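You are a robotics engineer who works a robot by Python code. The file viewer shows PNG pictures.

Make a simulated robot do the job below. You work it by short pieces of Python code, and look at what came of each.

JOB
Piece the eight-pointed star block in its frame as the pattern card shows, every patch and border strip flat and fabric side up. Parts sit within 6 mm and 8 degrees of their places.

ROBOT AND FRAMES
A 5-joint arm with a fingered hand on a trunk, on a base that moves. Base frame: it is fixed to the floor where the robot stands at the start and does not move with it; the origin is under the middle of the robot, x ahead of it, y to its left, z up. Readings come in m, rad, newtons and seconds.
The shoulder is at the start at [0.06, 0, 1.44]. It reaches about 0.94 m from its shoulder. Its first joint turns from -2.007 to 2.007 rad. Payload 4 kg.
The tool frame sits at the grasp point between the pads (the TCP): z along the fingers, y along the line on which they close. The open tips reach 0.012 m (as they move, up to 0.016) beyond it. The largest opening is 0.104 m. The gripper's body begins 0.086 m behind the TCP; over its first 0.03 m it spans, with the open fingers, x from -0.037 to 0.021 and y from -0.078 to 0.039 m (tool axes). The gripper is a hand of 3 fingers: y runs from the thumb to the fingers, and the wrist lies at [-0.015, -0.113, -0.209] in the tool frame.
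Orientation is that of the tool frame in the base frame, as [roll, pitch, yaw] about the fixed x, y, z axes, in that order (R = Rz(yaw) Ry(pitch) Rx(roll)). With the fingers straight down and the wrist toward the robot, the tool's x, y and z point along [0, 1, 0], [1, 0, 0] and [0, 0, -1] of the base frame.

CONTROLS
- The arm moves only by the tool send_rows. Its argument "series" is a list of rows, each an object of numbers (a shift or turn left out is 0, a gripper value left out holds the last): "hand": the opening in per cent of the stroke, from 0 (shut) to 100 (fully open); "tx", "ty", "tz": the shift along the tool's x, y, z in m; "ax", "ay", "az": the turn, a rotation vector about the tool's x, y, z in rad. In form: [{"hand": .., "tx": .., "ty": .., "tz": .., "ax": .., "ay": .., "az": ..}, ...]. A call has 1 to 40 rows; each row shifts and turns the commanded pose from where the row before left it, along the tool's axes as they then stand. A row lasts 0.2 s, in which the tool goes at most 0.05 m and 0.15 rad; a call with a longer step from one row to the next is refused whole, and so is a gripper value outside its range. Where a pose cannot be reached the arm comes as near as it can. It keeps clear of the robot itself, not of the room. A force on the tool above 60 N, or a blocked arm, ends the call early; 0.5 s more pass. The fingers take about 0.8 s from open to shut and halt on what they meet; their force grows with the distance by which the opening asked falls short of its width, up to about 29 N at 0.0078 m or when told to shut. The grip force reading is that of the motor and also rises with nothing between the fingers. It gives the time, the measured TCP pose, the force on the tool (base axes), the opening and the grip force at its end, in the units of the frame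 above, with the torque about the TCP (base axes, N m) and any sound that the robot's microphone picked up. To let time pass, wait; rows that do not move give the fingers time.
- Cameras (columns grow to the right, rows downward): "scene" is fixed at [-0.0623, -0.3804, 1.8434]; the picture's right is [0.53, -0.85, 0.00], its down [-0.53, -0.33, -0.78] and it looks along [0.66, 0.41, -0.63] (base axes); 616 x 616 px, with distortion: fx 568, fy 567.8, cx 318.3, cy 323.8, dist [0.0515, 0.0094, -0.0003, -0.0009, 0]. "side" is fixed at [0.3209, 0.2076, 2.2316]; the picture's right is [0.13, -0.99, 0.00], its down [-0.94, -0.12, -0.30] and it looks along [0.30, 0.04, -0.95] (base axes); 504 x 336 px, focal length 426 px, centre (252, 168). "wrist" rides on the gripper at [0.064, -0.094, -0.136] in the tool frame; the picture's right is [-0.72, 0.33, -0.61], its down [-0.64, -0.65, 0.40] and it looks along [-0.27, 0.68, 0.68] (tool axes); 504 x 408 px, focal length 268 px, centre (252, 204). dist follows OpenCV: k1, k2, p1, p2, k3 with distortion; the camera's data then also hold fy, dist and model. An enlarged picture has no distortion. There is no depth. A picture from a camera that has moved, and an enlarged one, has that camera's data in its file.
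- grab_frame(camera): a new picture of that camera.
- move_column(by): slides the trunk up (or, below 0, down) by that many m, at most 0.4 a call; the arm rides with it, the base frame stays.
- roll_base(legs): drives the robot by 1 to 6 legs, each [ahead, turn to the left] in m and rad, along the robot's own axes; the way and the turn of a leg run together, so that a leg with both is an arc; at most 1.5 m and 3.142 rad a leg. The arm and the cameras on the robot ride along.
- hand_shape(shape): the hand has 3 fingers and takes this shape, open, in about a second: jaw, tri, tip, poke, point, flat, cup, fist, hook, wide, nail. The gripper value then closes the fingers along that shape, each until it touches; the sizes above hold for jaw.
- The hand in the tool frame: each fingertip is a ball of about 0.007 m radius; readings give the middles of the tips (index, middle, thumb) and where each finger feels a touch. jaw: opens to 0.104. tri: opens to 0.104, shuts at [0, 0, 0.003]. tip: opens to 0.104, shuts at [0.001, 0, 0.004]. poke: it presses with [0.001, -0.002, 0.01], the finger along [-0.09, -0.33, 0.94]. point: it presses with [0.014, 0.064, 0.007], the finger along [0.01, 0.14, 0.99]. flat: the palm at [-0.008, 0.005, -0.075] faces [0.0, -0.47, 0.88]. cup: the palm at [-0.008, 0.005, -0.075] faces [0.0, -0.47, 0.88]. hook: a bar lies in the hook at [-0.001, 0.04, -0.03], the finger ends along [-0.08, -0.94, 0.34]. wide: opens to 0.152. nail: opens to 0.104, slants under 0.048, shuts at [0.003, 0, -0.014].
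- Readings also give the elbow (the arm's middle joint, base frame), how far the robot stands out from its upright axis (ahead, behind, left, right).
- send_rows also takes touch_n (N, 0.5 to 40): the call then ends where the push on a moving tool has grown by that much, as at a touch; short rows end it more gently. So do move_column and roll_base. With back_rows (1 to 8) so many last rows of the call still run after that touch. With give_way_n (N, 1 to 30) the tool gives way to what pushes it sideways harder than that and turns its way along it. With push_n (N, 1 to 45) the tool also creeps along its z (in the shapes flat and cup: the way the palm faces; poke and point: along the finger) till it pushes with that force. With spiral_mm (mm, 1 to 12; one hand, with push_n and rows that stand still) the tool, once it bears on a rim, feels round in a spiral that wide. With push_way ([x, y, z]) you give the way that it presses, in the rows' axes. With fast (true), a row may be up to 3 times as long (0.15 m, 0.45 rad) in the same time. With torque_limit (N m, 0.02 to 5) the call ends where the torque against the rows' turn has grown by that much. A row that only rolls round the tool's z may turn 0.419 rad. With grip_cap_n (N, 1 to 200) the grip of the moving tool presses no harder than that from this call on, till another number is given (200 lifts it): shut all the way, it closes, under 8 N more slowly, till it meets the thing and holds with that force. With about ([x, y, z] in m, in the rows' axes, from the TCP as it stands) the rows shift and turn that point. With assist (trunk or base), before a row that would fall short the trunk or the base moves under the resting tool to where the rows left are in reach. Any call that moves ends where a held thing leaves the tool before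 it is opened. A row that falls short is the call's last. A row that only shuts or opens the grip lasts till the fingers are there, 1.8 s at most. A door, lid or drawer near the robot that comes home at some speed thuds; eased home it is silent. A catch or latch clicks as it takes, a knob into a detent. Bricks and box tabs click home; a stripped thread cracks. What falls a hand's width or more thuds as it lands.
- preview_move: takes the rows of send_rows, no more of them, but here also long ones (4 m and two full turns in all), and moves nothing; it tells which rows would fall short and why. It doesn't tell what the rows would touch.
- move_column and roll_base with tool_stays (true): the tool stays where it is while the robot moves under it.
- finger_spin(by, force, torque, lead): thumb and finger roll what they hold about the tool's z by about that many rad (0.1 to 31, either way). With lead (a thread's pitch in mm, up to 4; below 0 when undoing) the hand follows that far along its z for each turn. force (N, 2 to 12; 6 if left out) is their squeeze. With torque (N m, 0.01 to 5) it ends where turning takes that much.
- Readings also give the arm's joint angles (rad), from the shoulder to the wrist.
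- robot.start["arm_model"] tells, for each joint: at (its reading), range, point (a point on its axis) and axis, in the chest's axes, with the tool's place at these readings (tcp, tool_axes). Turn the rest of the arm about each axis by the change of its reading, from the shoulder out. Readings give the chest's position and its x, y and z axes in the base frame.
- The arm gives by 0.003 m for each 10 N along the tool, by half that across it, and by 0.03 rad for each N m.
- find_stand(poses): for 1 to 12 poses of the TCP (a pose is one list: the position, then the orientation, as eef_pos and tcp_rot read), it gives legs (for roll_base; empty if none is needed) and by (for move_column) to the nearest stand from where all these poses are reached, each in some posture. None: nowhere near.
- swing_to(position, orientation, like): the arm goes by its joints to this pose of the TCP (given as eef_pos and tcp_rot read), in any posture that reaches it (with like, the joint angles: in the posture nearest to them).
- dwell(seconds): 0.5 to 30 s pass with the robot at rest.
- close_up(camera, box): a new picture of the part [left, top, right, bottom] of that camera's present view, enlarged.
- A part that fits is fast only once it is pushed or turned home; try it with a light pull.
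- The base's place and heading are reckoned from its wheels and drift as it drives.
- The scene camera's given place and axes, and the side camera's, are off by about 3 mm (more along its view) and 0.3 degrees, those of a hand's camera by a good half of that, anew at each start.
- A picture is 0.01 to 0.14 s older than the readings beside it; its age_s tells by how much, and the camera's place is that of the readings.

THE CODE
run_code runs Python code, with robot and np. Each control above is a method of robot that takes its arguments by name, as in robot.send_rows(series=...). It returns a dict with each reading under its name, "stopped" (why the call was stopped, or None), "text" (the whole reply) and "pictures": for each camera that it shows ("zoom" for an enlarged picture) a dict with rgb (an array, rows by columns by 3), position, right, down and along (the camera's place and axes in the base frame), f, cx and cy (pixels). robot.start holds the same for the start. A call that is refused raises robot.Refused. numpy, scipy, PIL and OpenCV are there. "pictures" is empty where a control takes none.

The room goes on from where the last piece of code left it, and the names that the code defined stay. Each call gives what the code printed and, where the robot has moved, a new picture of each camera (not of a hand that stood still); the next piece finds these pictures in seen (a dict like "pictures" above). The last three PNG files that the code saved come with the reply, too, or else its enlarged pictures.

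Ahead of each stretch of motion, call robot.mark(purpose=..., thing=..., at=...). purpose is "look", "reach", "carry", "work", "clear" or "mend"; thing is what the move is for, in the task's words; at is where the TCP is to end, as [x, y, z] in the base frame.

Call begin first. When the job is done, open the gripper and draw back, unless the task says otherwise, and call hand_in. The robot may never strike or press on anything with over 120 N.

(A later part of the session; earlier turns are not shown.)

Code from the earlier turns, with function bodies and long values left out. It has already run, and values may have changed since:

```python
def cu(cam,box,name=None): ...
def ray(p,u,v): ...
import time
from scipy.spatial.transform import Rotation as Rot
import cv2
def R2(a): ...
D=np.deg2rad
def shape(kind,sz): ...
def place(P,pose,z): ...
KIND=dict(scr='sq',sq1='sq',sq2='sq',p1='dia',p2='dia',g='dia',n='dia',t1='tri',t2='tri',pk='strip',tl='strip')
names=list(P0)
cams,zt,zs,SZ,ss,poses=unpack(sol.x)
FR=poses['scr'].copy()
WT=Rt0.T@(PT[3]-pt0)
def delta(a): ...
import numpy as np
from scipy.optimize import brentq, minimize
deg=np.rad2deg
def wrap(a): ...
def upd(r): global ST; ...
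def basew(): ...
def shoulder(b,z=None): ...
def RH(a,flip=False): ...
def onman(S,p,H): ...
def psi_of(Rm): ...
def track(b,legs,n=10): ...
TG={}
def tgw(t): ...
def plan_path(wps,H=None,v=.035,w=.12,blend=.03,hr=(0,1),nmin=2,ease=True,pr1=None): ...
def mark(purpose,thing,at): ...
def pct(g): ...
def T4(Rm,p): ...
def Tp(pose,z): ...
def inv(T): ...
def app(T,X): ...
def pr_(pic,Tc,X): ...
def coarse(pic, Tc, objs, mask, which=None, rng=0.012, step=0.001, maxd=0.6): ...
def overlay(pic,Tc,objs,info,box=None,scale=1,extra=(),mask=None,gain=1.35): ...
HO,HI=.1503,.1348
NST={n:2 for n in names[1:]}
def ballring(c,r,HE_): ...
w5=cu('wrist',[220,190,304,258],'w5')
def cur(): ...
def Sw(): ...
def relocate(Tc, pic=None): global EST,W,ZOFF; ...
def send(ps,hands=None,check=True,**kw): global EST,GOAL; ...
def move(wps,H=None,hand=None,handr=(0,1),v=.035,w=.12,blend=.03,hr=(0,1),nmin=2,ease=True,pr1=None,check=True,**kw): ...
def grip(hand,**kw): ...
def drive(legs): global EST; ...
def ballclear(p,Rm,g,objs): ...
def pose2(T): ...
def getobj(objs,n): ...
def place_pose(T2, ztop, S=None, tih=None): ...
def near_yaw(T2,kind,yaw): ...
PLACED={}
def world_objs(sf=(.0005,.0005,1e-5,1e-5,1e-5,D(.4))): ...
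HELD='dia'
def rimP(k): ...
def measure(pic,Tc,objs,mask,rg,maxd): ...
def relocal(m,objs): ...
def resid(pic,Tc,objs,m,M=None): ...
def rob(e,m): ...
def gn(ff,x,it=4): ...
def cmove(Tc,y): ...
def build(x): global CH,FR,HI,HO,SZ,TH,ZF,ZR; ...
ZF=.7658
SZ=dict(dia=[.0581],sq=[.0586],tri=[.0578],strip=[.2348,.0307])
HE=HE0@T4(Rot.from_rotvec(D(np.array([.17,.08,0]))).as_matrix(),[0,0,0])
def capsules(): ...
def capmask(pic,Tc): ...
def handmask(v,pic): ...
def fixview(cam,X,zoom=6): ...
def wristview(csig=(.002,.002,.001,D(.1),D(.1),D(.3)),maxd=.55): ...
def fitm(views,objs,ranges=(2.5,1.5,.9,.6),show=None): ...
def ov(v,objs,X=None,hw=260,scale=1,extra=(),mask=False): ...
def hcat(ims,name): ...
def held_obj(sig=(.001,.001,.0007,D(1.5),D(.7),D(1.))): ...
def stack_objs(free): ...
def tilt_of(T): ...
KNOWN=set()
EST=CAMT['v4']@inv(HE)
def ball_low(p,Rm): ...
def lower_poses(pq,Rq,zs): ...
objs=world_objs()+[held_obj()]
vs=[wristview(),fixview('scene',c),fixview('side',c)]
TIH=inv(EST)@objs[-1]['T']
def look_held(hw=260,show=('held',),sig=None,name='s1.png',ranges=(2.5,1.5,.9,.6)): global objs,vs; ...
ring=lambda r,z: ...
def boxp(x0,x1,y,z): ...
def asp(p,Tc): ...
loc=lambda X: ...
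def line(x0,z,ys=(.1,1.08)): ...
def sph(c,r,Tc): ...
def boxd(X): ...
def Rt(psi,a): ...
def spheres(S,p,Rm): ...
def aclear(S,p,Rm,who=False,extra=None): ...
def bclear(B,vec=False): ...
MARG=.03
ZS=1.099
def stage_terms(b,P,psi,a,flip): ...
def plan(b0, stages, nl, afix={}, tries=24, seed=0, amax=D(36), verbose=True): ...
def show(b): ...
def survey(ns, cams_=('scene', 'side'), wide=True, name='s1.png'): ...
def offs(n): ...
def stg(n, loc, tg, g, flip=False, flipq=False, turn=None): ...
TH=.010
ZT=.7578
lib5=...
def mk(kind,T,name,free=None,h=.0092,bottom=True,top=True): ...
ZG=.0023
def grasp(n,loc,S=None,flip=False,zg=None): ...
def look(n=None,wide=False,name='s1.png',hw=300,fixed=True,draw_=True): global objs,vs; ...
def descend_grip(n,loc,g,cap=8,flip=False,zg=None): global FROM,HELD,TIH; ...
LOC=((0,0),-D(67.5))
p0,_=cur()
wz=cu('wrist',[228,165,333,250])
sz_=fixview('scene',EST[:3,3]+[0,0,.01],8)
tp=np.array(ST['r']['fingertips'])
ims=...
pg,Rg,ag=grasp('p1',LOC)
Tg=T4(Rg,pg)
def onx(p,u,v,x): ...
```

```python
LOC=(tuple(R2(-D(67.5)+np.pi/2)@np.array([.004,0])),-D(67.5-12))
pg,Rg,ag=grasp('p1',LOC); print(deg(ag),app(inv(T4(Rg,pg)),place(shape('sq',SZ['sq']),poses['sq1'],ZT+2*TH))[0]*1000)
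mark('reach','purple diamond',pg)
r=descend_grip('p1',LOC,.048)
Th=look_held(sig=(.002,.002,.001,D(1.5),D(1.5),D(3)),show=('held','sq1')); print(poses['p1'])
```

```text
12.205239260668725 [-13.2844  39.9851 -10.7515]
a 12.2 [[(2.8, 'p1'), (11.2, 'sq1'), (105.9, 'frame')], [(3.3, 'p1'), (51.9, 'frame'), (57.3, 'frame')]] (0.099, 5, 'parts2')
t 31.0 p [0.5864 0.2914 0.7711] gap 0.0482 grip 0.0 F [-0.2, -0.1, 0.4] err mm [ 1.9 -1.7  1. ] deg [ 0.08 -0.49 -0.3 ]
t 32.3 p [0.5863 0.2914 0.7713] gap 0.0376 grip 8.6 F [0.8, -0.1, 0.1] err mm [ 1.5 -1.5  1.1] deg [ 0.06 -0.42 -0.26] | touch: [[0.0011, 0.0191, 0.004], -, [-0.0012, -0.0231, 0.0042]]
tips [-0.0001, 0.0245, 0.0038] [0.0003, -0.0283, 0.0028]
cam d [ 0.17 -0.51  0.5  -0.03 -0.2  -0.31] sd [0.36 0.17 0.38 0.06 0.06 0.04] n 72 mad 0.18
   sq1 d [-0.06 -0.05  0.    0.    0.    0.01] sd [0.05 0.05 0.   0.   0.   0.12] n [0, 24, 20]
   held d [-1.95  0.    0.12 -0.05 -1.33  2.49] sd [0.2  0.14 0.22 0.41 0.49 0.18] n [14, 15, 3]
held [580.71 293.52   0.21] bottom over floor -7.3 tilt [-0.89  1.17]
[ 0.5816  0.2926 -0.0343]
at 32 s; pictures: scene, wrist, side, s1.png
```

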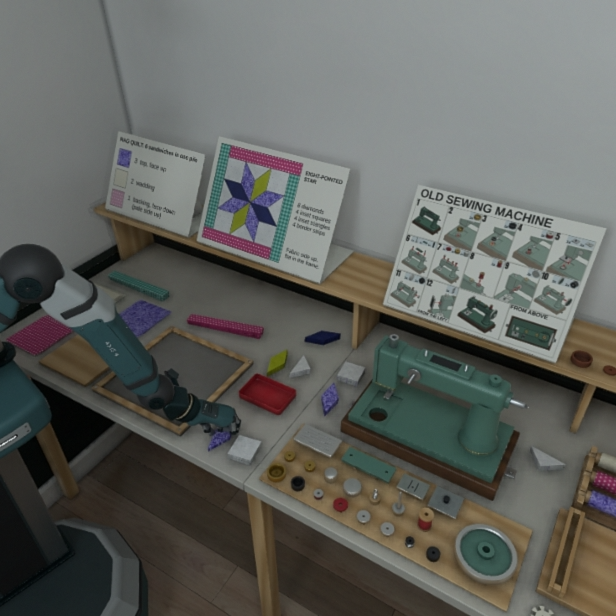

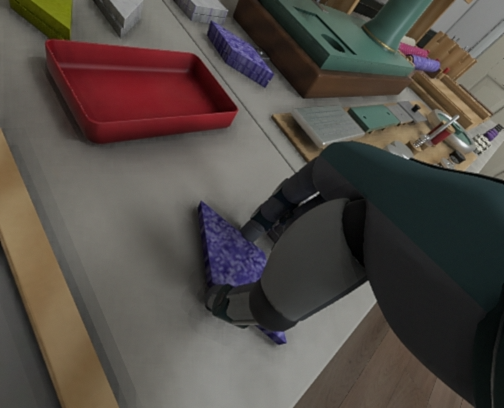

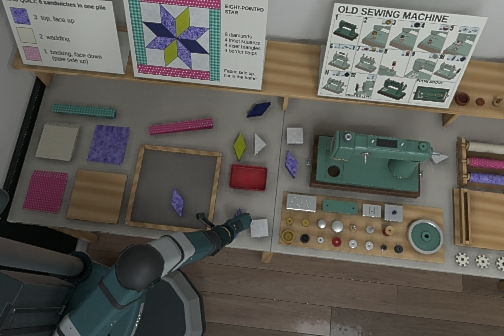

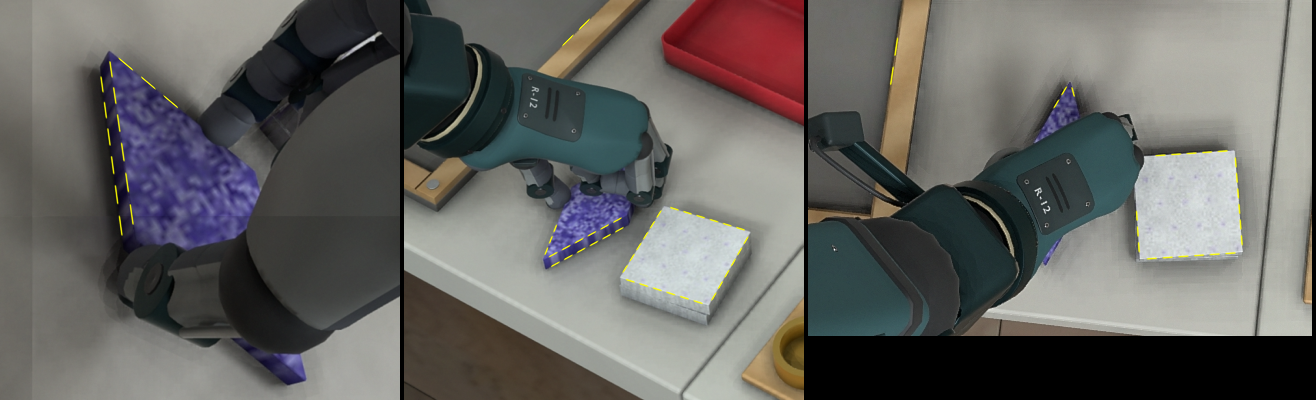

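```python
lib6=r'''
def Tb(b): return Tp(b,0)
def held_pts():
    if HELD is None: return None
    P=shape(HELD,SZ[HELD]); P=np.vstack([P,(P+np.roll(P,1,0))/2]); return app(TIH,np.c_[P,np.full(len(P),-TH)])
def tipx(): 
    e=np.array([[0,.035,.012],[0,-.04,.012]]); h=held_pts(); return e if h is None else np.vstack([e,h])
def stage_held(T2,flip=False):
    p,Rm=cur(); Th=EST@TIH; q=pose2(Th); psi=psi_of(Rm); a=np.arctan2(Rm[2,0],-Rm[2,2]); d=T2[2]-q[2]
    return (np.r_[T2[:2]+R2(d)@(p[:2]-q[:2]),ZF+TH+.005],psi+d,'h',flip),a
def sweep(b0,legs,p,Rm,S):
    worst=(9,0,'')
    for b in track(b0,legs,12):
        M=Tb(b)@inv(Tb(b0)); c=aclear(app(M,S),app(M,p),M[:3,:3]@Rm,True,tipx()); worst=min(worst,c)
    return worst
def pathclear(ps):
    S=Sw(); return min(aclear(S,p,Rm,True,tipx()) for p,Rm in ps)
def transfer(legs,pend,H,hand=None,lift=.03,first=None,need=.012,dry=False,pr1=None,hr=(.15,1),opts=None,via=()):
    # lift, swing to the pose that the drive will bring over pend, drive, and reach out the rest
    legs=[(d,t) for d,t in legs if abs(d)>.002 or abs(t)>.003]
    b0=basew(); S=Sw(); p0,R0=cur(); b1=track(b0,legs)[-1] if legs else b0; M=Tb(b0)@inv(Tb(b1)); prel=app(M,pend)
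    w0=[p0+[0,0,lift]] if first is None else list(first); d=prel[:2]-S[:2]; r=np.hypot(*d); ch=None
    for dr,dz in (opts or [(0,0),(0,.02),(.05,0),(.05,.025),(.1,.025),(.15,.025),(.2,.025),(.1,.05),(.2,.05),(.25,.05),(.3,.05),(.35,.05)]):
        if r-dr<.38 and dr>0: continue
        pt=np.r_[S[:2]+d*(r-dr)/r,prel[2]+dz]; wps=w0+list(via)
        u0,u1=wps[-1][:2]-S[:2],pt[:2]-S[:2]; a0,a1=np.arctan2(u0[1],u0[0]),np.arctan2(u1[1],u1[0]); h=b0[2]; a0=h+wrap(a0-h); a1=h+wrap(a1-h); k=int(abs(a1-a0)/.5)
        for f in (np.arange(1,k+1)/(k+1)):
            rr=(np.hypot(*u0)*(1-f)+np.hypot(*u1)*f)*(1-.25*f*(1-f)); an=a0+f*(a1-a0); wps.append(np.r_[S[:2]+max(rr,.41)*np.array([np.cos(an),np.sin(an)]),max(w0[-1][2],pt[2])])
        wps.append(pt); ps,u=plan_path(wps,H,v=.042,w=.135,blend=.05,hr=hr,pr1=pr1); c1=pathclear(ps[1:] or ps); c2=sweep(b0,legs,*ps[-1],S) if legs else (9,0,'')
        if c1[0]>=min(need,pathclear([(p0,R0)])[0]-.002) and c2[0]>=need: ch=(dr,dz); break
    print('transfer',ch,c1,c2,'rows',len(ps),'legs',[(round(float(a),3),round(float(deg(t)),1)) for a,t in legs])
    if ch is None: raise Exception('no clear transfer')
    if dry: return
    send(ps,None if hand is None else [hand if x>=.25 else None for x in u])
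    if legs: drive(legs)
    if ch!=(0,0) and (ch[0]>0): reach_to(pend,H)
def reach_to(pend,H,need=.008):
    p0,_=cur(); wps=[pend] if p0[2]-pend[2]<.004 else [np.r_[pend[:2]+(p0[:2]-pend[:2])*.3,pend[2]+(p0[2]-pend[2])*.4],pend]
    ps,u=plan_path(wps,H,v=.035); c=pathclear(ps); print('reach',c)
    if c[0]<need: raise Exception('reach not clear')
    send(ps)
def adopt():
    global TIH
    relocate(vs[0]['Tc'],vs[0]['pic']); TIH=inv(EST)@objs[-1]['T']
def look_held(hw=260,show=('held',),sig=None,name='s1.png',ranges=(2.5,1.5,.9,.6),wide=False):
    global objs,vs,EST
    v=wristview(csig=(.01,.01,.0012,D(.12),D(.12),D(1.)) if wide else (.002,.002,.001,D(.1),D(.1),D(.3)))
    if wide:
        ob=world_objs(); m=v['mask'].copy(); P=shape(HELD,SZ[HELD]); X=np.vstack([app(TIH,np.c_[P,np.full(len(P),z)]) for z in(0,-TH)]); X=X[(X-HE[:3,3])@HE[:3,2]>.02]
        cv2.fillConvexPoly(m,cv2.convexHull(np.clip(pr_(v['pic'],HE,X),-3000,4000).astype(np.int32)),1); m=cv2.dilate(m,np.ones((15,15),'uint8'))
        d,s=coarse(v['pic'],v['Tc'],ob,m,rng=.016,maxd=.35); v['Tc'][:3,3]-=d; print('coarse',np.round(d*1000,1),round(s,3))
        v0=dict(v,mask=m); fitm([v0],ob,ranges=(4,2.5,1.5),show=[]); v['Tc']=v0['Tc']; v['csig']=np.array((.002,.002,.001,D(.1),D(.1),D(.3))); EST=v['Tc']@inv(HE)
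    objs=world_objs()+[held_obj() if sig is None else held_obj(sig)]; c=(EST@TIH)[:3,3]; zz=6 if HELD!='strip' else 4.2
    vs=[v,fixview('scene',c,zz),fixview('side',c,zz)]
    fitm(vs,objs,show=show,ranges=ranges); Th=objs[-1]['T']
    print('held',np.round(pose2(Th)*[1000,1000,57.3],2),'bottom over floor %.1f'%((Th[2,3]-TH-ZF)*1000),'tilt',tilt_of(Th))
    if name: hcat([ov(vs[0],objs,c,hw,scale=400/(2*hw)),ov(vs[1],objs,scale=.65),ov(vs[2],objs)],name)
    adopt(); return Th
def polygap(P,Q):
    best=-9
    for A,B in((P,Q),(Q,P)):
        for i in range(len(A)):
            e=A[(i+1)%len(A)]-A[i]; n=np.array([e[1],-e[0]])/np.linalg.norm(e); best=max(best,((B-A[i])@n).min())
    return best
def poly2(kind,q): return place(shape(kind,SZ[kind]),q,0)[:,:2]
def gaps(kind,q,skip=None):
    P=poly2(kind,q); g={n:polygap(P,poly2(k,p)) for n,(k,p) in PLACED.items() if n!=skip}; L=(P-FR[:2])@R2(FR[2])
    g.update(rimF=HI-L[:,0].max(),rimN=HI+L[:,0].min(),rimL=HI-L[:,1].max(),rimR=HI+L[:,1].min())
    return {n:round(float(v)*1000,2) for n,v in g.items() if v<.005}
'''
exec(lib6); adopt()
T2=near_yaw(tgw('k0'),'dia',D(23)); st,a=stage_held(T2); P=plan(basew(),[st],[1],afix={'h':a},tries=8)
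mark('carry','purple diamond',st[0])
transfer(P['legs'][0],st[0]+[0,0,.022],RH(a),lift=.04)
Th=look_held(wide=True,sig=(.0015,.0015,.001,D(2),D(1),D(2.5))); print(T2*[1000,1000,57.3],place_pose(T2,ZF+TH)[2])
```

```text
W [-0.1  9.1] -0.59 dz -2.4 mean -2.4
cost 0.20 a {'h': 12} [(-0.07, 0)] -> (0.19 0.77 h-103) al-18 r0.45
transfer (0, 0) (0.117, 5, 'parts2') (0.232, 3, 'shelf') rows 9 legs [(-0.072, 0.0)]
t 34.6 p [0.7095 0.4845 0.8031] gap 0.0377 grip 7.8 F [-0.2, 0.3, 0.3] err mm [-1.2 -0.6  0.3] deg [-0.12  0.12  0.18] | touch: [[0.0012, 0.019, 0.0042], -, [-0.0012, -0.0231, 0.0045]]
t 35.9 p [0.7277 0.5554 0.803 ] gap 0.0377 grip 7.4 F [-0.4, 0.6, 0.3] | touch: [[0.001, 0.0183, 0.004], -, [-0.0007, -0.0229, 0.0033]]
base [0.1888 0.7629] -103.8
coarse [ 1. -1.  0.] 0.095
cam d [ 0.2  -0.05 -0.32  0.02 -0.02  0.07] sd [0.36 0.38 0.32 0.07 0.07 0.07] n 87 mad 0.22
cam d [ 0.32  0.3  -0.25 -0.06  0.03  0.  ] sd [0.19 0.19 0.16 0.04 0.04 0.04] n 103 mad 0.22
   held d [ 0.34  0.04 -0.23  0.26 -0.15  0.28] sd [0.19 0.13 0.23 0.48 0.48 0.2 ] n [15, 15, 5]
held [723.16 556.04  24.48] bottom over floor 24.2 tilt [-1.29  0.63]
W [1.1 9.4] -0.5 dz -2.1 mean -2.4
[723.606  554.6826  23.5746] [ 0.3961 -0.1293]
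at 36 s; pictures: scene, wrist, side, s1.png
```

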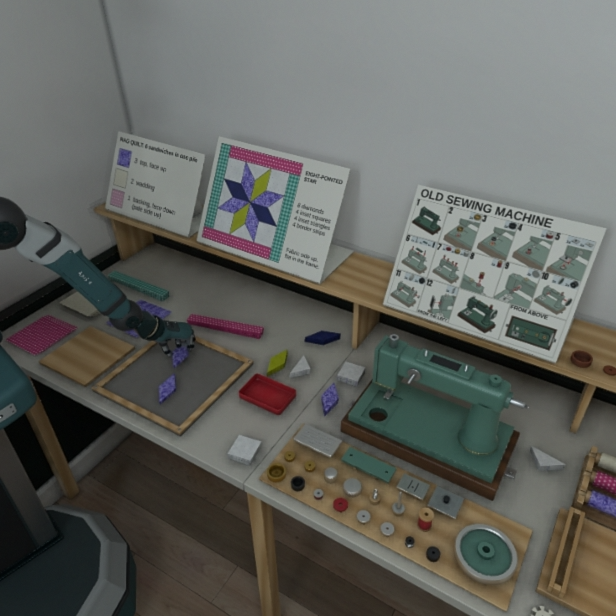

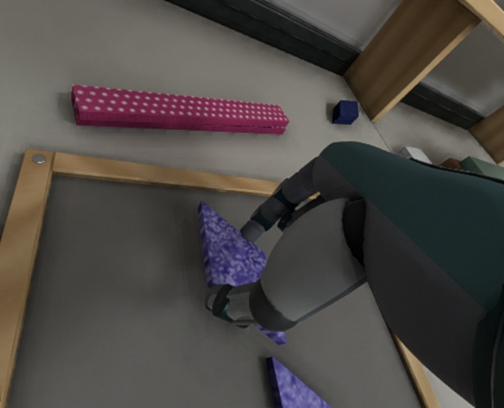

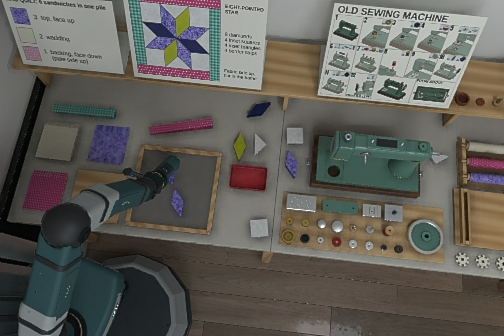

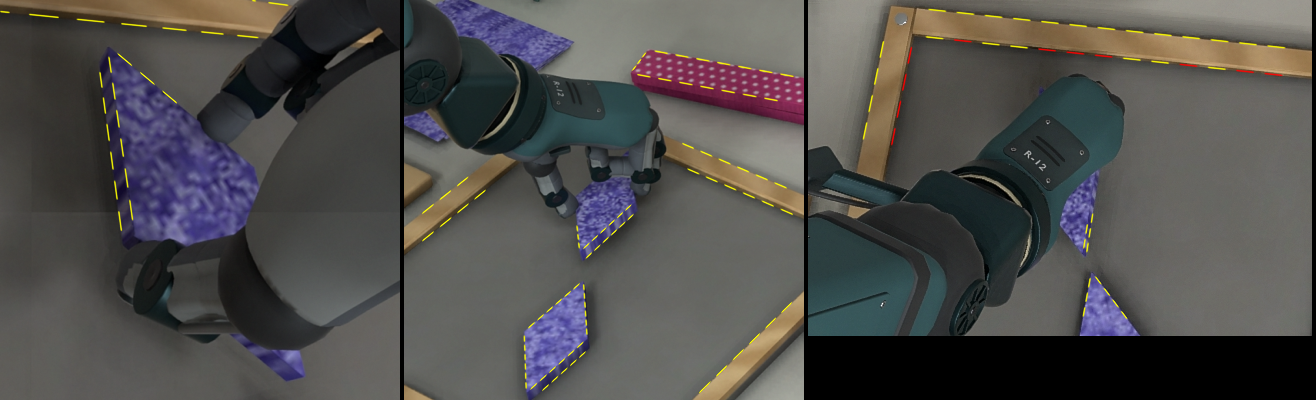

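```python
lib7=r'''
def lowest(Tt):
    P=shape(HELD,SZ[HELD]); return app(Tt,np.c_[P,np.full(len(P),-TH)])[:,2].min()
def lower(T2,zsurf=None,zf=None,gap=.0004,zgap=.0126):
    # zsurf: highest surface under the fingertips
    zsurf=ZF if zsurf is None else zsurf; zf=ZF if zf is None else zf
    pq,Rq,tl=place_pose(T2,zf+TH); dz=max(zsurf+zgap-pq[2],zf+gap-lowest(T4(Rq,pq)@TIH)); pq=pq+[0,0,dz]; print('tilt',np.round(tl,2),'tile ends %.1f mm up'%(dz*1000))
    p0,R0=cur(); rv=Rot.from_matrix(Rq@R0.T).as_rotvec(); h=p0[2]-pq[2]; lat=np.linalg.norm(pq[:2]-p0[:2])
    if h>.008:
        n0=max(int(np.ceil(lat/.008)),int(np.ceil(np.linalg.norm(rv)/.05)),1); fz=list(np.linspace(0,.3,n0+1)[1:])+[.6,.85,.96,1]; fl=list(np.linspace(0,.9,n0+1)[1:])+[1]*4
    else: fz=[.5,1]; fl=[.6,1]
    return send([(np.r_[p0[:2]+l*(pq[:2]-p0[:2]),p0[2]-z*h],Rot.from_rotvec(l*rv).as_matrix()@R0) for z,l in zip(fz,fl)])
def corner_err(Th,T2):
    return np.linalg.norm(poly2(HELD,pose2(Th))-poly2(HELD,T2),axis=1).max()*1000
def release(tg,g,thing):
    global HELD
    mark('clear',thing,EST[:3,3]+[0,0,.03]); grip(pct(g)); T0=EST@TIH; q=pose2(T0); PLACED[tg]=(HELD,q); HELD=None; return refit(tg)
def refit(tg,name='s1.png',sig=(.0015,.0015,.0005,D(.5),D(.5),D(1.5))):
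    global objs,vs
    objs=world_objs(); o=getobj(objs,tg); o['free']=sig; c=o['T'][:3,3].copy(); zz=6 if o['kind']!='strip' else 4.2
    vs=[wristview(),fixview('scene',c,zz),fixview('side',c,zz)]; fitm(vs,objs,show=[tg]); relocate(vs[0]['Tc'],vs[0]['pic'])
    PLACED[tg]=(o['kind'],pose2(o['T'])); print(tg,'off',offs(tg),'z %.1f'%((o['T'][2,3]-ZF-TH)*1000),'tilt',tilt_of(o['T']),gaps(*PLACED[tg],skip=tg))
    hcat([ov(vs[0],objs,c,300,scale=400/600),ov(vs[1],objs,scale=.65),ov(vs[2],objs)],name)
'''
exec(lib7)
lower(T2); Th=look_held(); e=corner_err(Th,T2); print('corner err',e,gaps(HELD,pose2(Th)))
if e<1.0: release('k0',.049,'purple diamond')
```

```text
tilt [ 0.4  -0.13] tile ends 0.7 mm up
t 37.1 p [0.7279 0.5547 0.7788] gap 0.0376 grip 7.4 F [0.3, -0.2, 0.0] err mm [ 0.  -0.5 -0.2] deg [-0.23 -0.14  0.1 ] | touch: [[0.0008, 0.0193, 0.0046], -, [-0.0002, -0.023, 0.0046]]
cam d [-0.54 -0.18  0.31 -0.14 -0.02  0.13] sd [0.17 0.17 0.19 0.03 0.04 0.03] n 108 mad 0.24
   held d [ 0.19  0.54 -0.11  0.26  0.12 -1.09] sd [0.18 0.12 0.22 0.41 0.4  0.17] n [15, 15, 5]
held [723.76 554.5   22.63] bottom over floor 1.0 tilt [-0.23 -0.49]
W [0.8 9.6] -0.51 dz -1.9 mean -2.3
corner err 1.123426515095387 {'k4': 1.61}
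at 37 s; pictures: scene, wrist, side, s1.png
```

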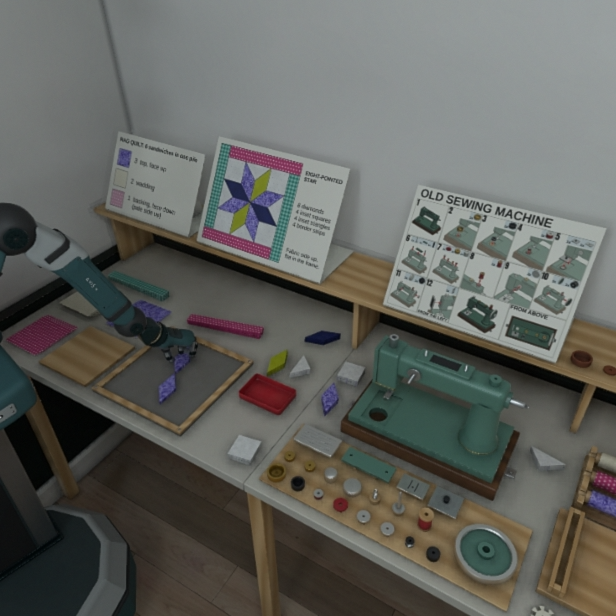

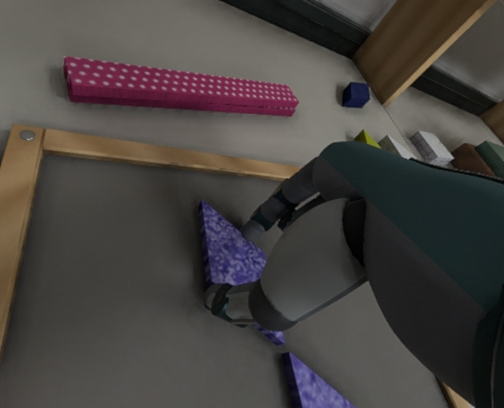

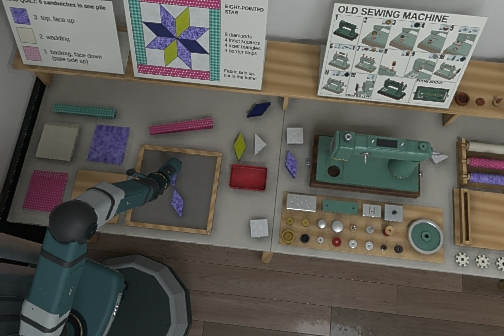

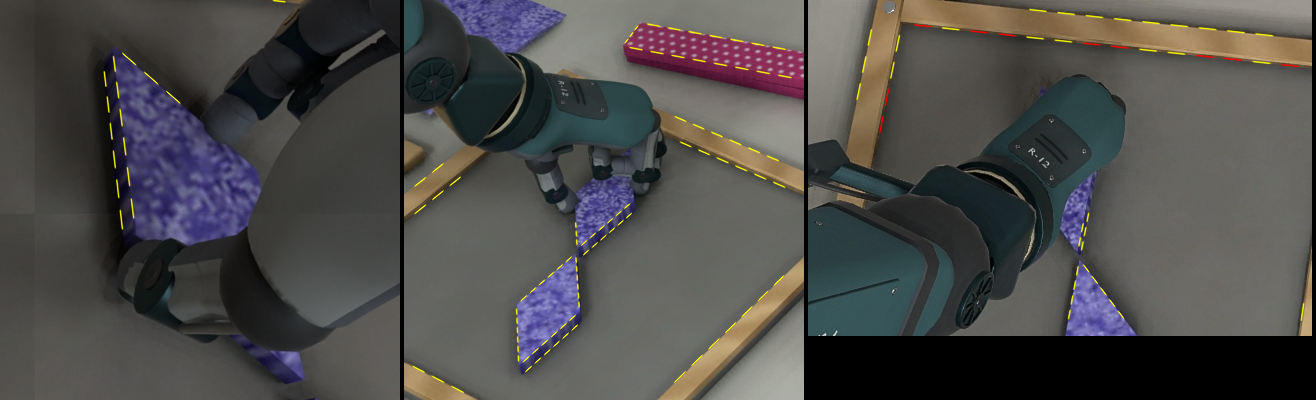

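```python
print(ST['r']['fingertips'])
T2b=T2+[0,0,D(.4)]
lower(T2b,zgap=.0135); Th=look_held(); print(ST['r']['fingertips'])
e=corner_err(Th,T2b); print('corner err',e)
if e<1.0: release('k0',.049,'purple diamond')
```

```text
[[-0.0001, 0.0245, 0.0038], [-0.0097, -0.0019, -0.0579], [0.0014, -0.0281, 0.0031]]
tilt [-0.35  0.12] tile ends 0.9 mm up
t 37.8 p [0.7283 0.5539 0.7789] gap 0.0376 grip 8.1 F [0.2, -0.5, -0.3] err mm [ 0.9 -1.1 -0.4] deg [ 0.23 -0.25 -0.28] | touch: [[0.0007, 0.019, 0.0047], -, [-0.0008, -0.0232, 0.0054]]
cam d [ 0.08  0.03 -0.26  0.1  -0.11 -0.35] sd [0.17 0.16 0.17 0.03 0.04 0.03] n 104 mad 0.25
   held d [ 0.11  0.01 -0.34  0.15 -0.13 -0.18] sd [0.16 0.11 0.18 0.3  0.37 0.14] n [14, 16, 5]
held [723.59 554.61  23.44] bottom over floor 0.3 tilt [-0.19  0.2 ]
W [-0.3 10.7] -0.56 dz -1.8 mean -2.3
[[-0.0001, 0.0245, 0.0038], [-0.0097, -0.0019, -0.0579], [0.0014, -0.0281, 0.0031]]
corner err 0.5596863892858492
t 39.1 p [0.7275 0.5546 0.7788] gap 0.0487 grip 0.0 F [0.0, -0.8, -0.4] err mm [ 0.2 -0.3 -0.2] deg [ 0.19 -0.05 -0.02]
tips [0.0, 0.0306, 0.0037] [0.0003, -0.0332, 0.0026]
cam d [-0.3   0.08 -0.37  0.04 -0.04 -0.01] sd [0.17 0.17 0.17 0.03 0.04 0.03] n 107 mad 0.25
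   k0 d [-0.02  0.16  0.09  0.14 -0.04 -0.12] sd [0.15 0.09 0.14 0.3  0.24 0.14] n [15, 18, 5]
W [-0.2 10.4] -0.54 dz -2.0 mean -2.2
k0 off [-0.03  0.09 -0.25] z 0.1 tilt [-0.05 -0.14] {'k4': 1.78}
at 39 s; pictures: scene, wrist, side, s1.png
```

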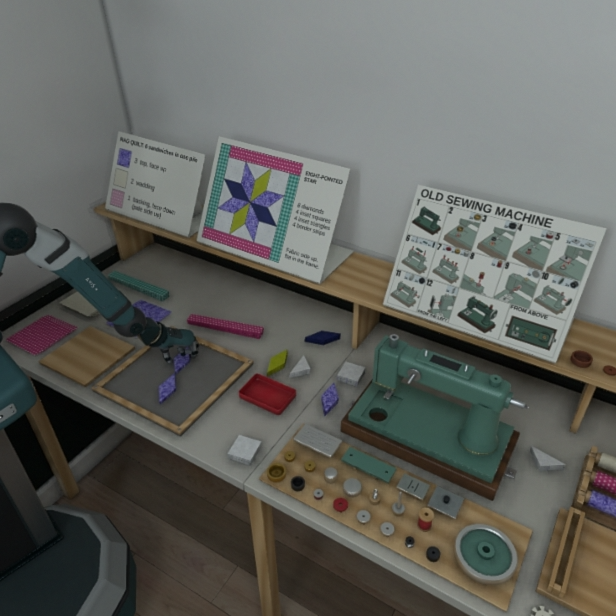

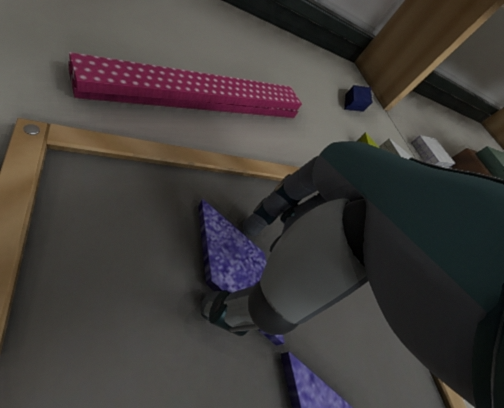

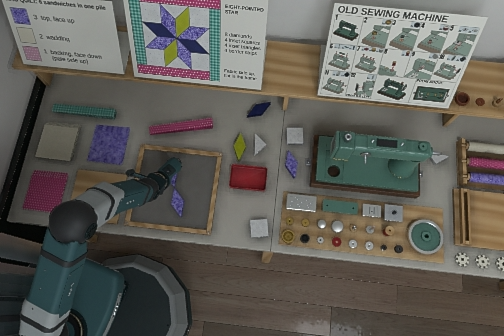

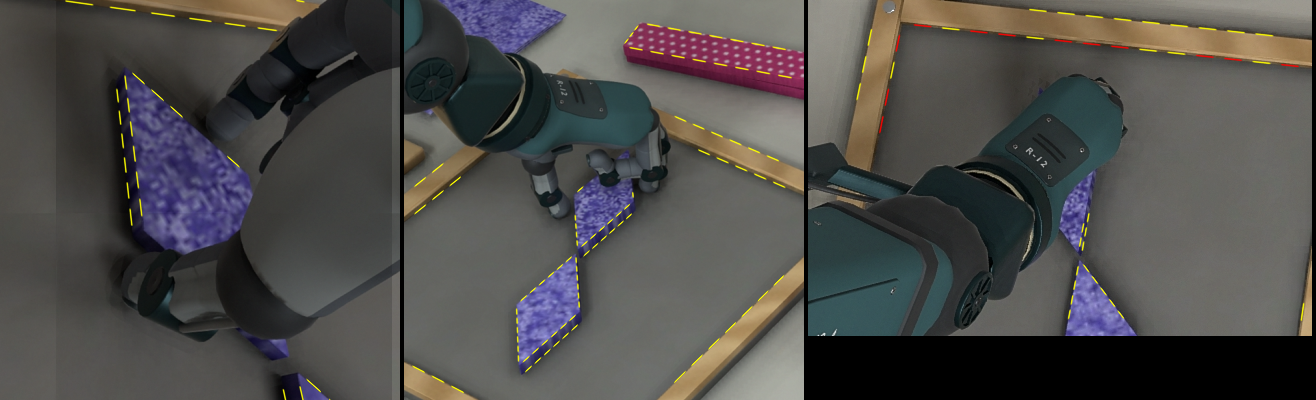

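```python
exec(lib7.replace('zgap=.0126','zgap=.0136'))
b0=basew(); t0=time.time()
def stg(n,loc,tg,g,flip=False,flipq=False,turn=None):
    M,pl_=loc; q=poses[n]; P=np.r_[q[:2]+R2(q[2])@np.array(M),ZT+TH*max(NST[n],1)+ZG]; T=tgw(tg) if tg in TG else None; yaw=T[2] if turn is None else near_yaw(T,KIND[n],q[2]+turn)[2]
    Q=np.r_[T[:2]+R2(yaw)@np.array(M),ZF+TH+.008]
    return [(P,q[2]+pl_,g,flip),(Q,yaw+pl_,g,flipq)]
def dloc(sgn,flipthumb=False): return ((0,0),sgn*D(67.5)+(np.pi if flipthumb else 0))
def fixloc(n,loc,psi):
    M,pl_=loc; return (M,pl_+np.pi*np.round((psi-poses[n][2]-pl_)/np.pi))
cases=[('g k7',stg('g',dloc(1),'k7',0,turn=D(-25))),('g k3',stg('g',dloc(1),'k3',0,turn=D(-25))),
('n k1 psi18',stg('n',dloc(1),'k1',0,turn=D(-62))),('n k5 psi18',stg('n',dloc(1),'k5',0,turn=D(-62))),
('n k1 psi63',stg('n',dloc(-1,True),'k1',0,turn=D(-62))),('n k5 psi63',stg('n',dloc(-1,True),'k5',0,turn=D(-62))),
('n k1 psi41',stg('n',((0,0),D(90)),'k1',0,turn=D(-62))),
('p2 k2 +94',stg('p2',dloc(-1),'k2',0,turn=D(94))),('p2 k6 +94',stg('p2',dloc(-1),'k6',0,turn=D(94))),
('tl R',stg('tl',((0,0),D(90)),'stR',0,turn=D(-90))),]
for nm,s in cases:
    print(nm,end=': '); plan(b0,s,[2,2],tries=14,amax=D(40))
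print(time.time()-t0)
```

```text
g k7: cost 2.16 a {0: -31} [(0.53, 19), (0.31, 18)] -> (0.22 -0.07 h-66) al37 r0.61 | [(-0.19, -2), (-0.36, 0)] -> (0.02 0.44 h-69) al11 r0.54
g k3: cost 2.22 a {0: -32} [(0.54, 19), (0.3, 17)] -> (0.22 -0.06 h-67) al36 r0.60 | [(-0.12, -2), (-0.49, -1)] -> (0.01 0.51 h-70) al11 r0.45
n k1 psi18: no plan
n k5 psi18: no plan
n k1 psi63: no plan
n k5 psi63: cost 3.15 a {0: -28} [(0.73, 21), (0.21, 62)] -> (0.27 -0.11 h-20) al31 r0.66 | [(-0.32, -88), (-0.65, 13)] -> (0.27 0.78 h-94) al-30 r0.32
n k1 psi41: no plan
p2 k2 +94: cost 1.49 a {0: 9} [(0.03, 9), (0.1, 2)] -> (0.18 0.64 h-92) al-36 r0.66 | [(0.57, 2), (0.12, 43)] -> (0.21 -0.04 h-47) al57 r0.66
p2 k6 +94: cost 1.57 a {0: 8} [(0.03, 9), (0.09, 2)] -> (0.18 0.64 h-91) al-36 r0.66 | [(0.48, 1), (0.3, 44)] -> (0.27 -0.11 h-47) al57 r0.62
tl R: cost 1.71 a {0: 25} [(0.01, 59), (0.22, 2)] -> (0.35 0.60 h-42) al31 r0.49 | [(-0.21, 10), (0.19, 71)] -> (0.36 0.74 h37) al-59 r0.29
71.59501194953918
at 39 s; pictures: none, as the robot has not moved
```

```python
pl2=r'''
def track(b,legs,n=10):
    s=np.linspace(0,1,n+1)[1:]; out=[]
    for d,t in legs:
        k=d*s*np.sinc(t*s/(2*np.pi)); out.append(np.c_[b[0]+k*np.cos(b[2]+t*s/2),b[1]+k*np.sin(b[2]+t*s/2),b[2]+t*s]); b=out[-1][-1]
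    return np.vstack(out)
def tracks(b,L,n=5):
    s=np.linspace(0,1,n+1)[1:]; out=[]; B=np.tile(b,(len(L),1))
    for j in range(L.shape[1]):
        d,t=L[:,j,0:1],L[:,j,1:2]; k=d*s*np.sinc(t*s/(2*np.pi)); T=np.stack([B[:,0:1]+k*np.cos(B[:,2:3]+t*s/2),B[:,1:2]+k*np.sin(B[:,2:3]+t*s/2),B[:,2:3]+t*s],-1); out.append(T); B=T[:,-1]
    return np.concatenate(out,1)
def guess(b,s,a,n,rs,K=5000):
    L=np.stack([rs.uniform(-.9,.9,(K,n))*rs.uniform(0,1,(K,n))**.5,rs.uniform(-2,2,(K,n))*rs.uniform(0,1,(K,n))],-1); T=tracks(b,L); E=T[:,-1]
    cl=bclear(T.reshape(-1,3)).reshape(K,-1).min(1); w=s[0]+Rt(s[1],a)@WT; al=s[1]+delta(a)+(np.pi if s[3] else 0)
    dx,dy=w[0]-E[:,0]-.06*np.cos(E[:,2]),w[1]-E[:,1]-.06*np.sin(E[:,2]); r=dx*np.cos(al)+dy*np.sin(al); eq=-dx*np.sin(al)+dy*np.cos(al)
    c=np.abs(L[...,0]).sum(1)+.22*np.abs(L[...,1]).sum(1)+8*(np.abs(eq)+np.maximum(.3-r,0)+np.maximum(r-.66,0)+2*np.maximum(MARG-cl,0)+.3*np.maximum(np.abs(wrap(al-E[:,2]))-1.8,0))+rs.uniform(0,.5,K)
    k=c.argmin(); return L[k],E[k],c[k]
def plan(b0,stages,nl,afix={},tries=8,seed=0,amax=D(36),verbose=True,pre=40):
    gs=sorted({s[2] for s in stages}-set(afix)); N=sum(nl); rs=np.random.RandomState(seed); cache={}
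    def un(x):
        A=dict(afix); A.update({g:x[2*N+i] for i,g in enumerate(gs)}); return x[:2*N].reshape(-1,2),A
    def ev(x):
        k=x.tobytes()
        if k in cache: return cache[k]
        L,A=un(x); b=b0; j=0; E=[];I=[];B=[]
        for s,n in zip(stages,nl):
            if n:
                tr=track(b,L[j:j+n],8); c=bclear(tr,True)-np.minimum(MARG,bclear(b0,True)-.001); I.append(c.reshape(6,n,8).min(2).ravel()); b=tr[-1]; j+=n
            e,i,al,r=stage_terms(b,s[0],s[1],A[s[2]],s[3]); E.append(e); I.append(i); B.append((b,al,r))
        if len(cache)>400: cache.clear()
        cache[k]=(np.array(E),np.concatenate(I),B); return cache[k]
    def cost(x):
        L,A=un(x); return np.sqrt(L[:,0]**2+.0004).sum()+.22*np.sqrt(L[:,1]**2+.01).sum()+sum(.35*A[g]**2+.8*A[g]**4 for g in gs)
    X0=[]
    for t in range(pre):
        A=dict(afix); A.update({g:rs.uniform(-amax,amax) for g in gs}); b=b0; Ls=[np.zeros((0,2))]
        for s,n in zip(stages,nl):
            if n: L,b,c=guess(b,s,A[s[2]],n,rs,2500); Ls.append(L)
        x=np.r_[np.vstack(Ls).ravel(),[A[g] for g in gs]]; E,I,B=ev(x); X0.append((cost(x)+8*(np.abs(E).sum()+np.maximum(-I,0).sum()),x))
    X0.sort(key=lambda t:t[0]); best=None
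    for _,x0 in X0[:tries]:
        try: so=minimize(cost,x0,method='SLSQP',bounds=[(-1.4,1.4),(-3,3)]*N+[(-amax,amax)]*len(gs),constraints=[dict(type='eq',fun=lambda x:ev(x)[0]),dict(type='ineq',fun=lambda x:ev(x)[1])],options=dict(maxiter=60,ftol=1e-4))
        except Exception: continue
        E,I,B=ev(so.x)
        if np.abs(E).max()<5e-4 and I.min()>-2e-3 and (best is None or so.fun<best['cost']):
            L,A=un(so.x); best=dict(cost=so.fun,legs=np.split(L,np.cumsum(nl)[:-1]),A=A,B=B)
    if best is not None: best['cost']+=.1*N
    if verbose: show(best)
    return best
def bestplan(b0,stages,nls,**kw):
    R_=[]
    for nl in nls:
        print(nl,end=' '); p=plan(b0,stages,nl,**kw)
        if p: R_.append(p)
    return min(R_,key=lambda p:p['cost'])
'''
exec(pl2)
TG['tmp']=np.array([0,-.097,0.]); t0=time.time()
s=stg('tl',((0,0),D(90)),'tmp',0,turn=D(-90))+stg('p2',dloc(-1),'k2',1,turn=D(94))
P=bestplan(b0,s,[[1,1,1,1],[2,1,1,1],[1,2,1,1],[2,2,1,1]],amax=D(38)); print(time.time()-t0)
for nm,s in cases[2:7]:
    print(nm,end=': '); plan(np.array([.22,-.07,D(-50)]),s,[1,2],amax=D(40))
```

```text
[1, 1, 1, 1] no plan
[2, 1, 1, 1] no plan
[1, 2, 1, 1] cost 2.92 a {0: 28, 1: -7} [(0.28, 48)] -> (0.24 0.50 h-55) al33 r0.65 | [(-0.15, 99), (0.35, 0)] -> (0.36 0.75 h42) al-57 r0.29 | [(-0.03, 5)] -> (0.34 0.73 h47) al-56 r0.66 | [(-0.64, 52)] -> (0.17 0.13 h99) al37 r0.52
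[2, 2, 1, 1] cost 2.95 a {0: 28, 1: -7} [(0.01, 46), (0.24, 4)] -> (0.32 0.55 h-54) al33 r0.55 | [(-0.19, 93), (0.27, 4)] -> (0.36 0.75 h42) al-57 r0.29 | [(-0.03, 5)] -> (0.34 0.73 h47) al-56 r0.66 | [(-0.64, 52)] -> (0.17 0.13 h99) al37 r0.52
35.040302753448486
n k1 psi18: no plan
n k5 psi18: no plan
n k1 psi63: no plan
n k5 psi63: cost 2.12 a {0: -34} [(0.0, 47)] -> (0.22 -0.07 h-3) al26 r0.66 | [(-0.05, 104), (0.82, -32)] -> (0.27 0.70 h68) al-35 r0.30
n k1 psi41: no plan
at 39 s; pictures: none, as the robot has not moved
```

```python
src=lib6[lib6.index('def transfer'):lib6.index('def reach_to')].replace("[hand if x>=.25 else None for x in u]","[hand if (np.maximum.accumulate([q[0][2] for q in ps])[i]>=p0[2]+.02 and i>1) else None for i in range(len(ps))]")
exec(src)
def goto_pick(n,loc,P,g,thing,k=0,hover=.028,flip=False,**kw):
    b1=P['B'][k][0]; pg,Rg,ag=grasp(n,loc,shoulder(b1,ZS),flip); mark('reach',thing,pg)
    transfer(P['legs'][k],np.r_[pg[:2],max(pg[2]+hover,.806)],RH(ag,flip),hand=pct(g),lift=.035,**kw)
LOC=((0,0),D(90))
goto_pick('tl',LOC,P,.040,'teal border strip')
look('tl',wide=True); print(poses['tl'],deg(grasp('tl',LOC)[2]))
```

```text
transfer (0, 0) (0.059, 4, 'shelf') (0.042, 2, 'shelf') rows 9 legs [(0.281, 48.2)]
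t 41.4 p [0.9639 0.5386 0.807 ] gap 0.0391 grip 0.0 F [0.5, -0.5, 0.2] err mm [ 0.3  0.4 -1.1] deg [-0.01  0.2   0.12]
t 44.0 p [0.9255 0.9224 0.8074] gap 0.0391 grip 0.1 F [0.1, -0.2, -0.7]
base [0.2349 0.4991] -55.7
coarse [ 3. -2.  0.] 0.068
cam d [ 0.48 -0.93 -0.3  -0.    0.07  0.57] sd [0.62 0.98 0.21 0.12 0.12 0.38] n 20 mad 0.42
   tl d [ 0.1   0.01  0.    0.    0.   -0.08] sd [0.5  0.5  0.   0.   0.   0.37] n [16]
W [6.5 4.4] -0.02 dz -1.6 mean -2.2
[ 0.9221  0.9252 -1.5354] 27.712022674407592
at 44 s; pictures: scene, wrist, side, s1.png
```

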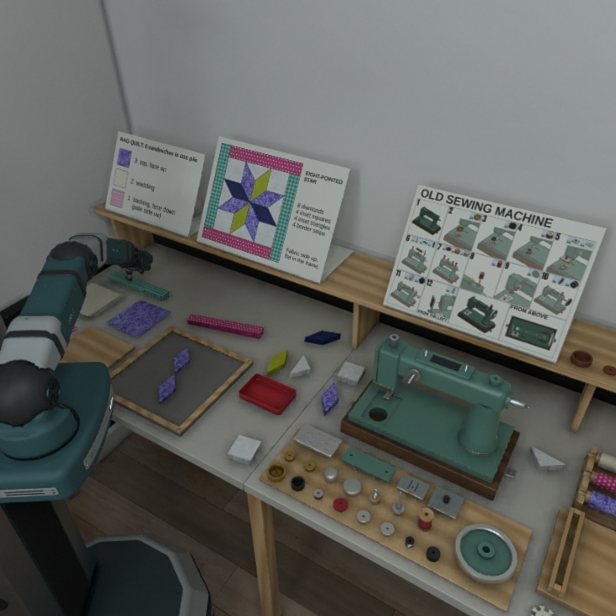

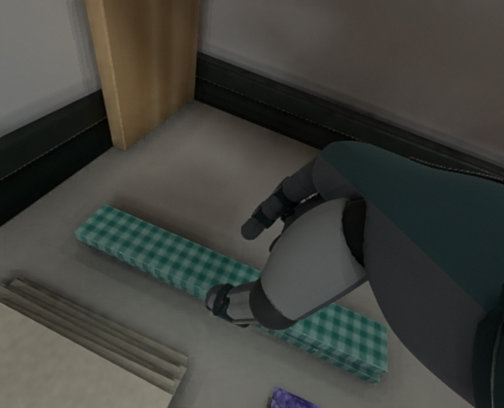

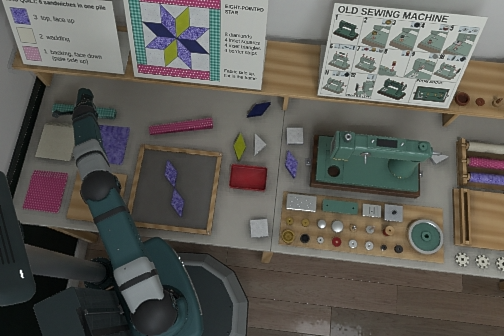

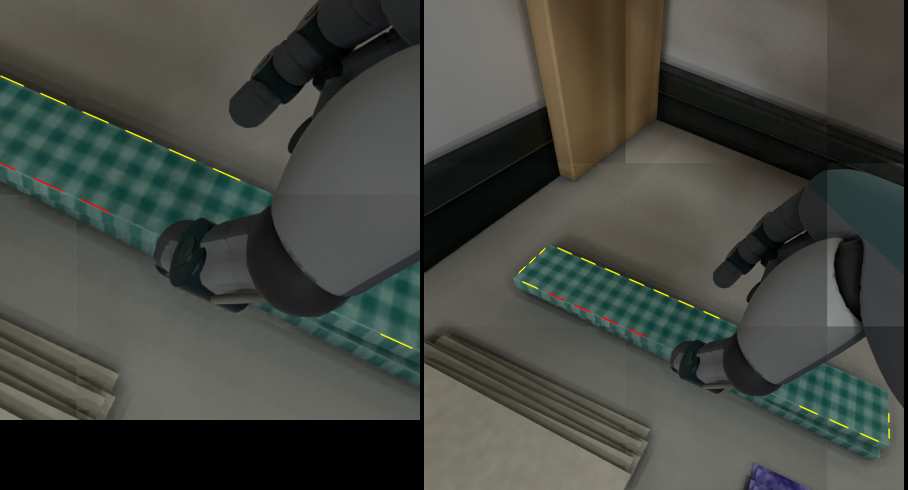

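```python
r=descend_grip('tl',LOC,.039)
Th=look_held(sig=(.002,.002,.001,D(.5),D(1.),D(2)),hw=500); print(poses['tl'],TIH[:3,3])
st,a=stage_held(near_yaw(tgw('tmp'),'strip',poses['tl'][2]-D(90)))
s=[st]+stg('p2',dloc(-1),'k2',1,turn=D(94))
P=bestplan(basew(),s,[[2,1,1],[3,1,1]],afix={'h':a})
```

```text
a 27.7 [[(4.2, 'tl'), (256.5, 'pk'), (264.8, 'frame')], [(4.7, 'tl'), (241.8, 'frame'), (241.8, 'frame')]] (0.086, 1, 'shelf')
t 45.1 p [0.9231 0.923  0.78  ] gap 0.0391 grip 0.0 F [0.4, 0.6, 0.6] err mm [ 0.6 -0.1 -0.1] deg [-0.27  0.07  0.23]
t 46.4 p [0.9233 0.9229 0.78  ] gap 0.0273 grip 7.9 F [0.4, -0.3, -0.3] err mm [ 0.7 -0.2 -0. ] deg [-0.17 -0.05  0.03] | touch: [[0.0006, 0.015, 0.0042], -, [-0.0008, -0.0158, 0.0034]]
tips [-0.0006, 0.0202, 0.0036] [0.0002, -0.0207, 0.0032]
cam d [ 0.18  0.33 -1.16 -0.01  0.03 -0.23] sd [0.46 0.65 0.61 0.09 0.1  0.12] n 31 mad 0.36
   tl d [ 0.54 -0.64  0.    0.    0.    0.87] sd [0.24 0.36 0.   0.   0.   0.16] n [4, 9, 4]
   held d [-0.64 -0.61  1.55 -0.1  -0.92  0.73] sd [0.28 0.47 0.5  0.14 0.41 0.09] n [25, 17, 14]
held [921.64 924.5  -87.48] bottom over floor 2.3 tilt [-0.89  0.07]
W [1.7 8.9] -0.31 dz -2.4 mean -2.1
[ 0.9221  0.9252 -1.5354] [ 0.001  -0.001   0.0014]
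[2, 1, 1] no plan
[3, 1, 1] no plan
Traceback (most recent call last):
  File "code44", line 6, in <module>
    P=bestplan(basew(),s,[[2,1,1],[3,1,1]],afix={'h':a})
ValueError: min() iterable argument is empty
at 46 s; pictures: scene, wrist, side, s1.png
```

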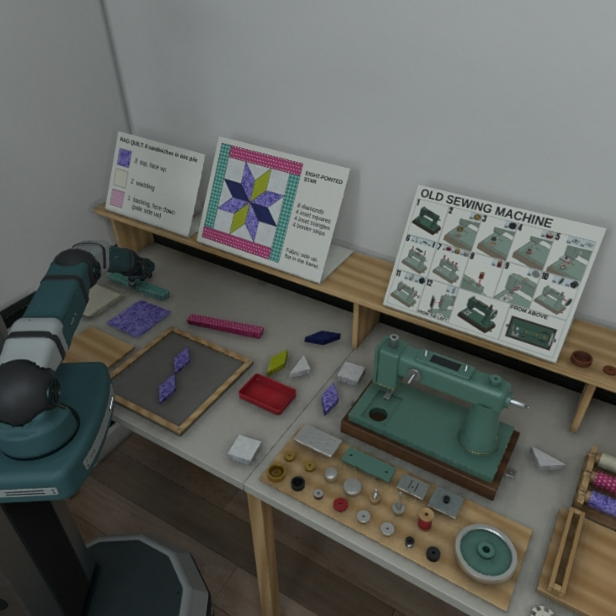

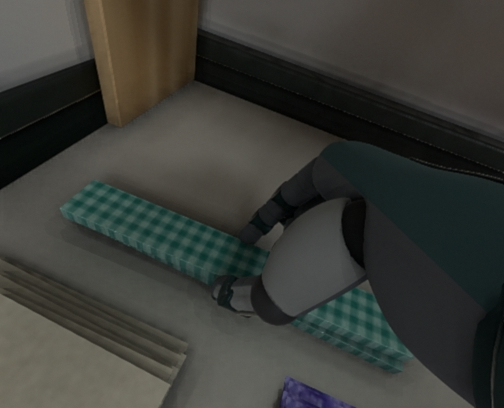

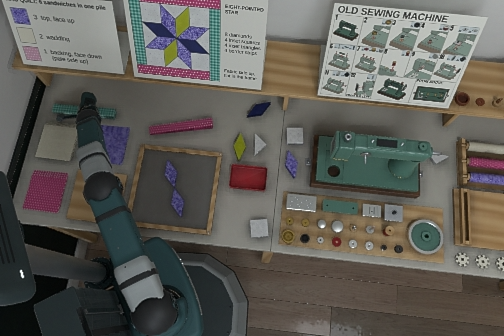

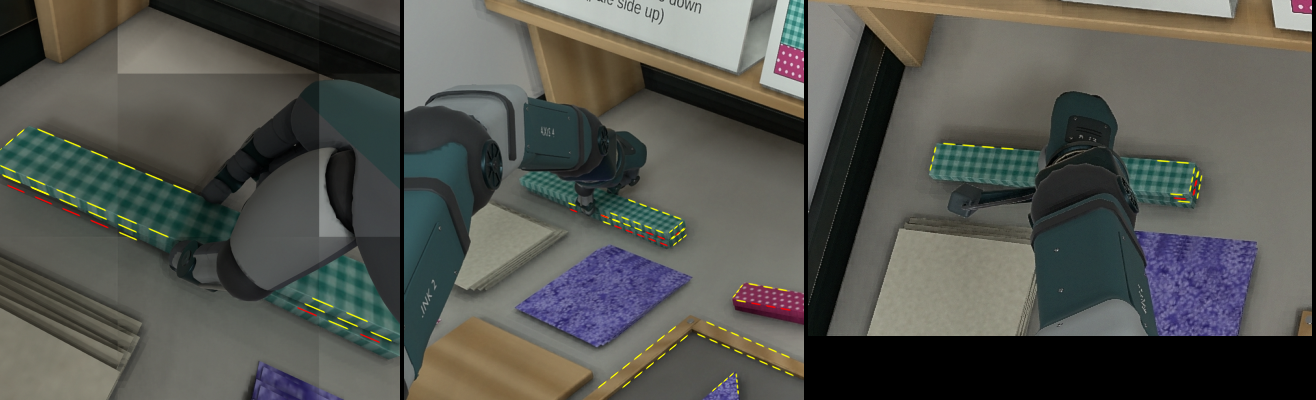

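```python
TIH=inv(EST)@Tp(pose2(EST@TIH),(EST@TIH)[2,3]-.0005)
TG['tmp']=np.array([0,-.096,D(6)])
T2=near_yaw(tgw('tmp'),'strip',poses['tl'][2]-D(90)); st,a=stage_held(T2)
s=[st]+stg('p2',dloc(-1),'k2',1,turn=D(94))
P=bestplan(basew(),s,[[2,1,1],[2,0,1],[2,1,2]],afix={'h':a})
transfer(P['legs'][0],st[0]+[0,0,.025],RH(a),lift=.04,dry=True)
```

```text
[2, 1, 1] cost 2.08 a {'h': 28, 1: -6} [(-0.08, 107), (0.27, 0)] -> (0.34 0.72 h52) al-51 r0.29 | [(-0.0, -4)] -> (0.33 0.71 h48) al-55 r0.66 | [(-0.64, 51)] -> (0.17 0.12 h100) al38 r0.52
[2, 0, 1] cost 1.96 a {'h': 28, 1: -6} [(-0.11, 104), (0.29, 0)] -> (0.33 0.72 h48) al-51 r0.29 | [] -> (0.33 0.72 h48) al-55 r0.66 | [(-0.64, 52)] -> (0.17 0.12 h100) al38 r0.52
[2, 1, 2] cost 2.08 a {'h': 28, 1: -6} [(-0.08, 107), (0.27, 0)] -> (0.34 0.72 h52) al-51 r0.29 | [(0.0, -4)] -> (0.34 0.72 h48) al-55 r0.66 | [(-0.05, 23), (-0.57, 4)] -> (0.14 0.13 h75) al38 r0.52
Traceback (most recent call last):
  File "code45", line 7, in <module>
    transfer(P['legs'][0],st[0]+[0,0,.025],RH(a),lift=.04,dry=True)
    ~~~~~~~~^^^^^^^^^^^^^^^^^^^^^^^^^^^^^^^^^^^^^^^^^^^^^^^^^^^^^^^
Exception: too long
at 46 s; pictures: none, as the robot has not moved
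```

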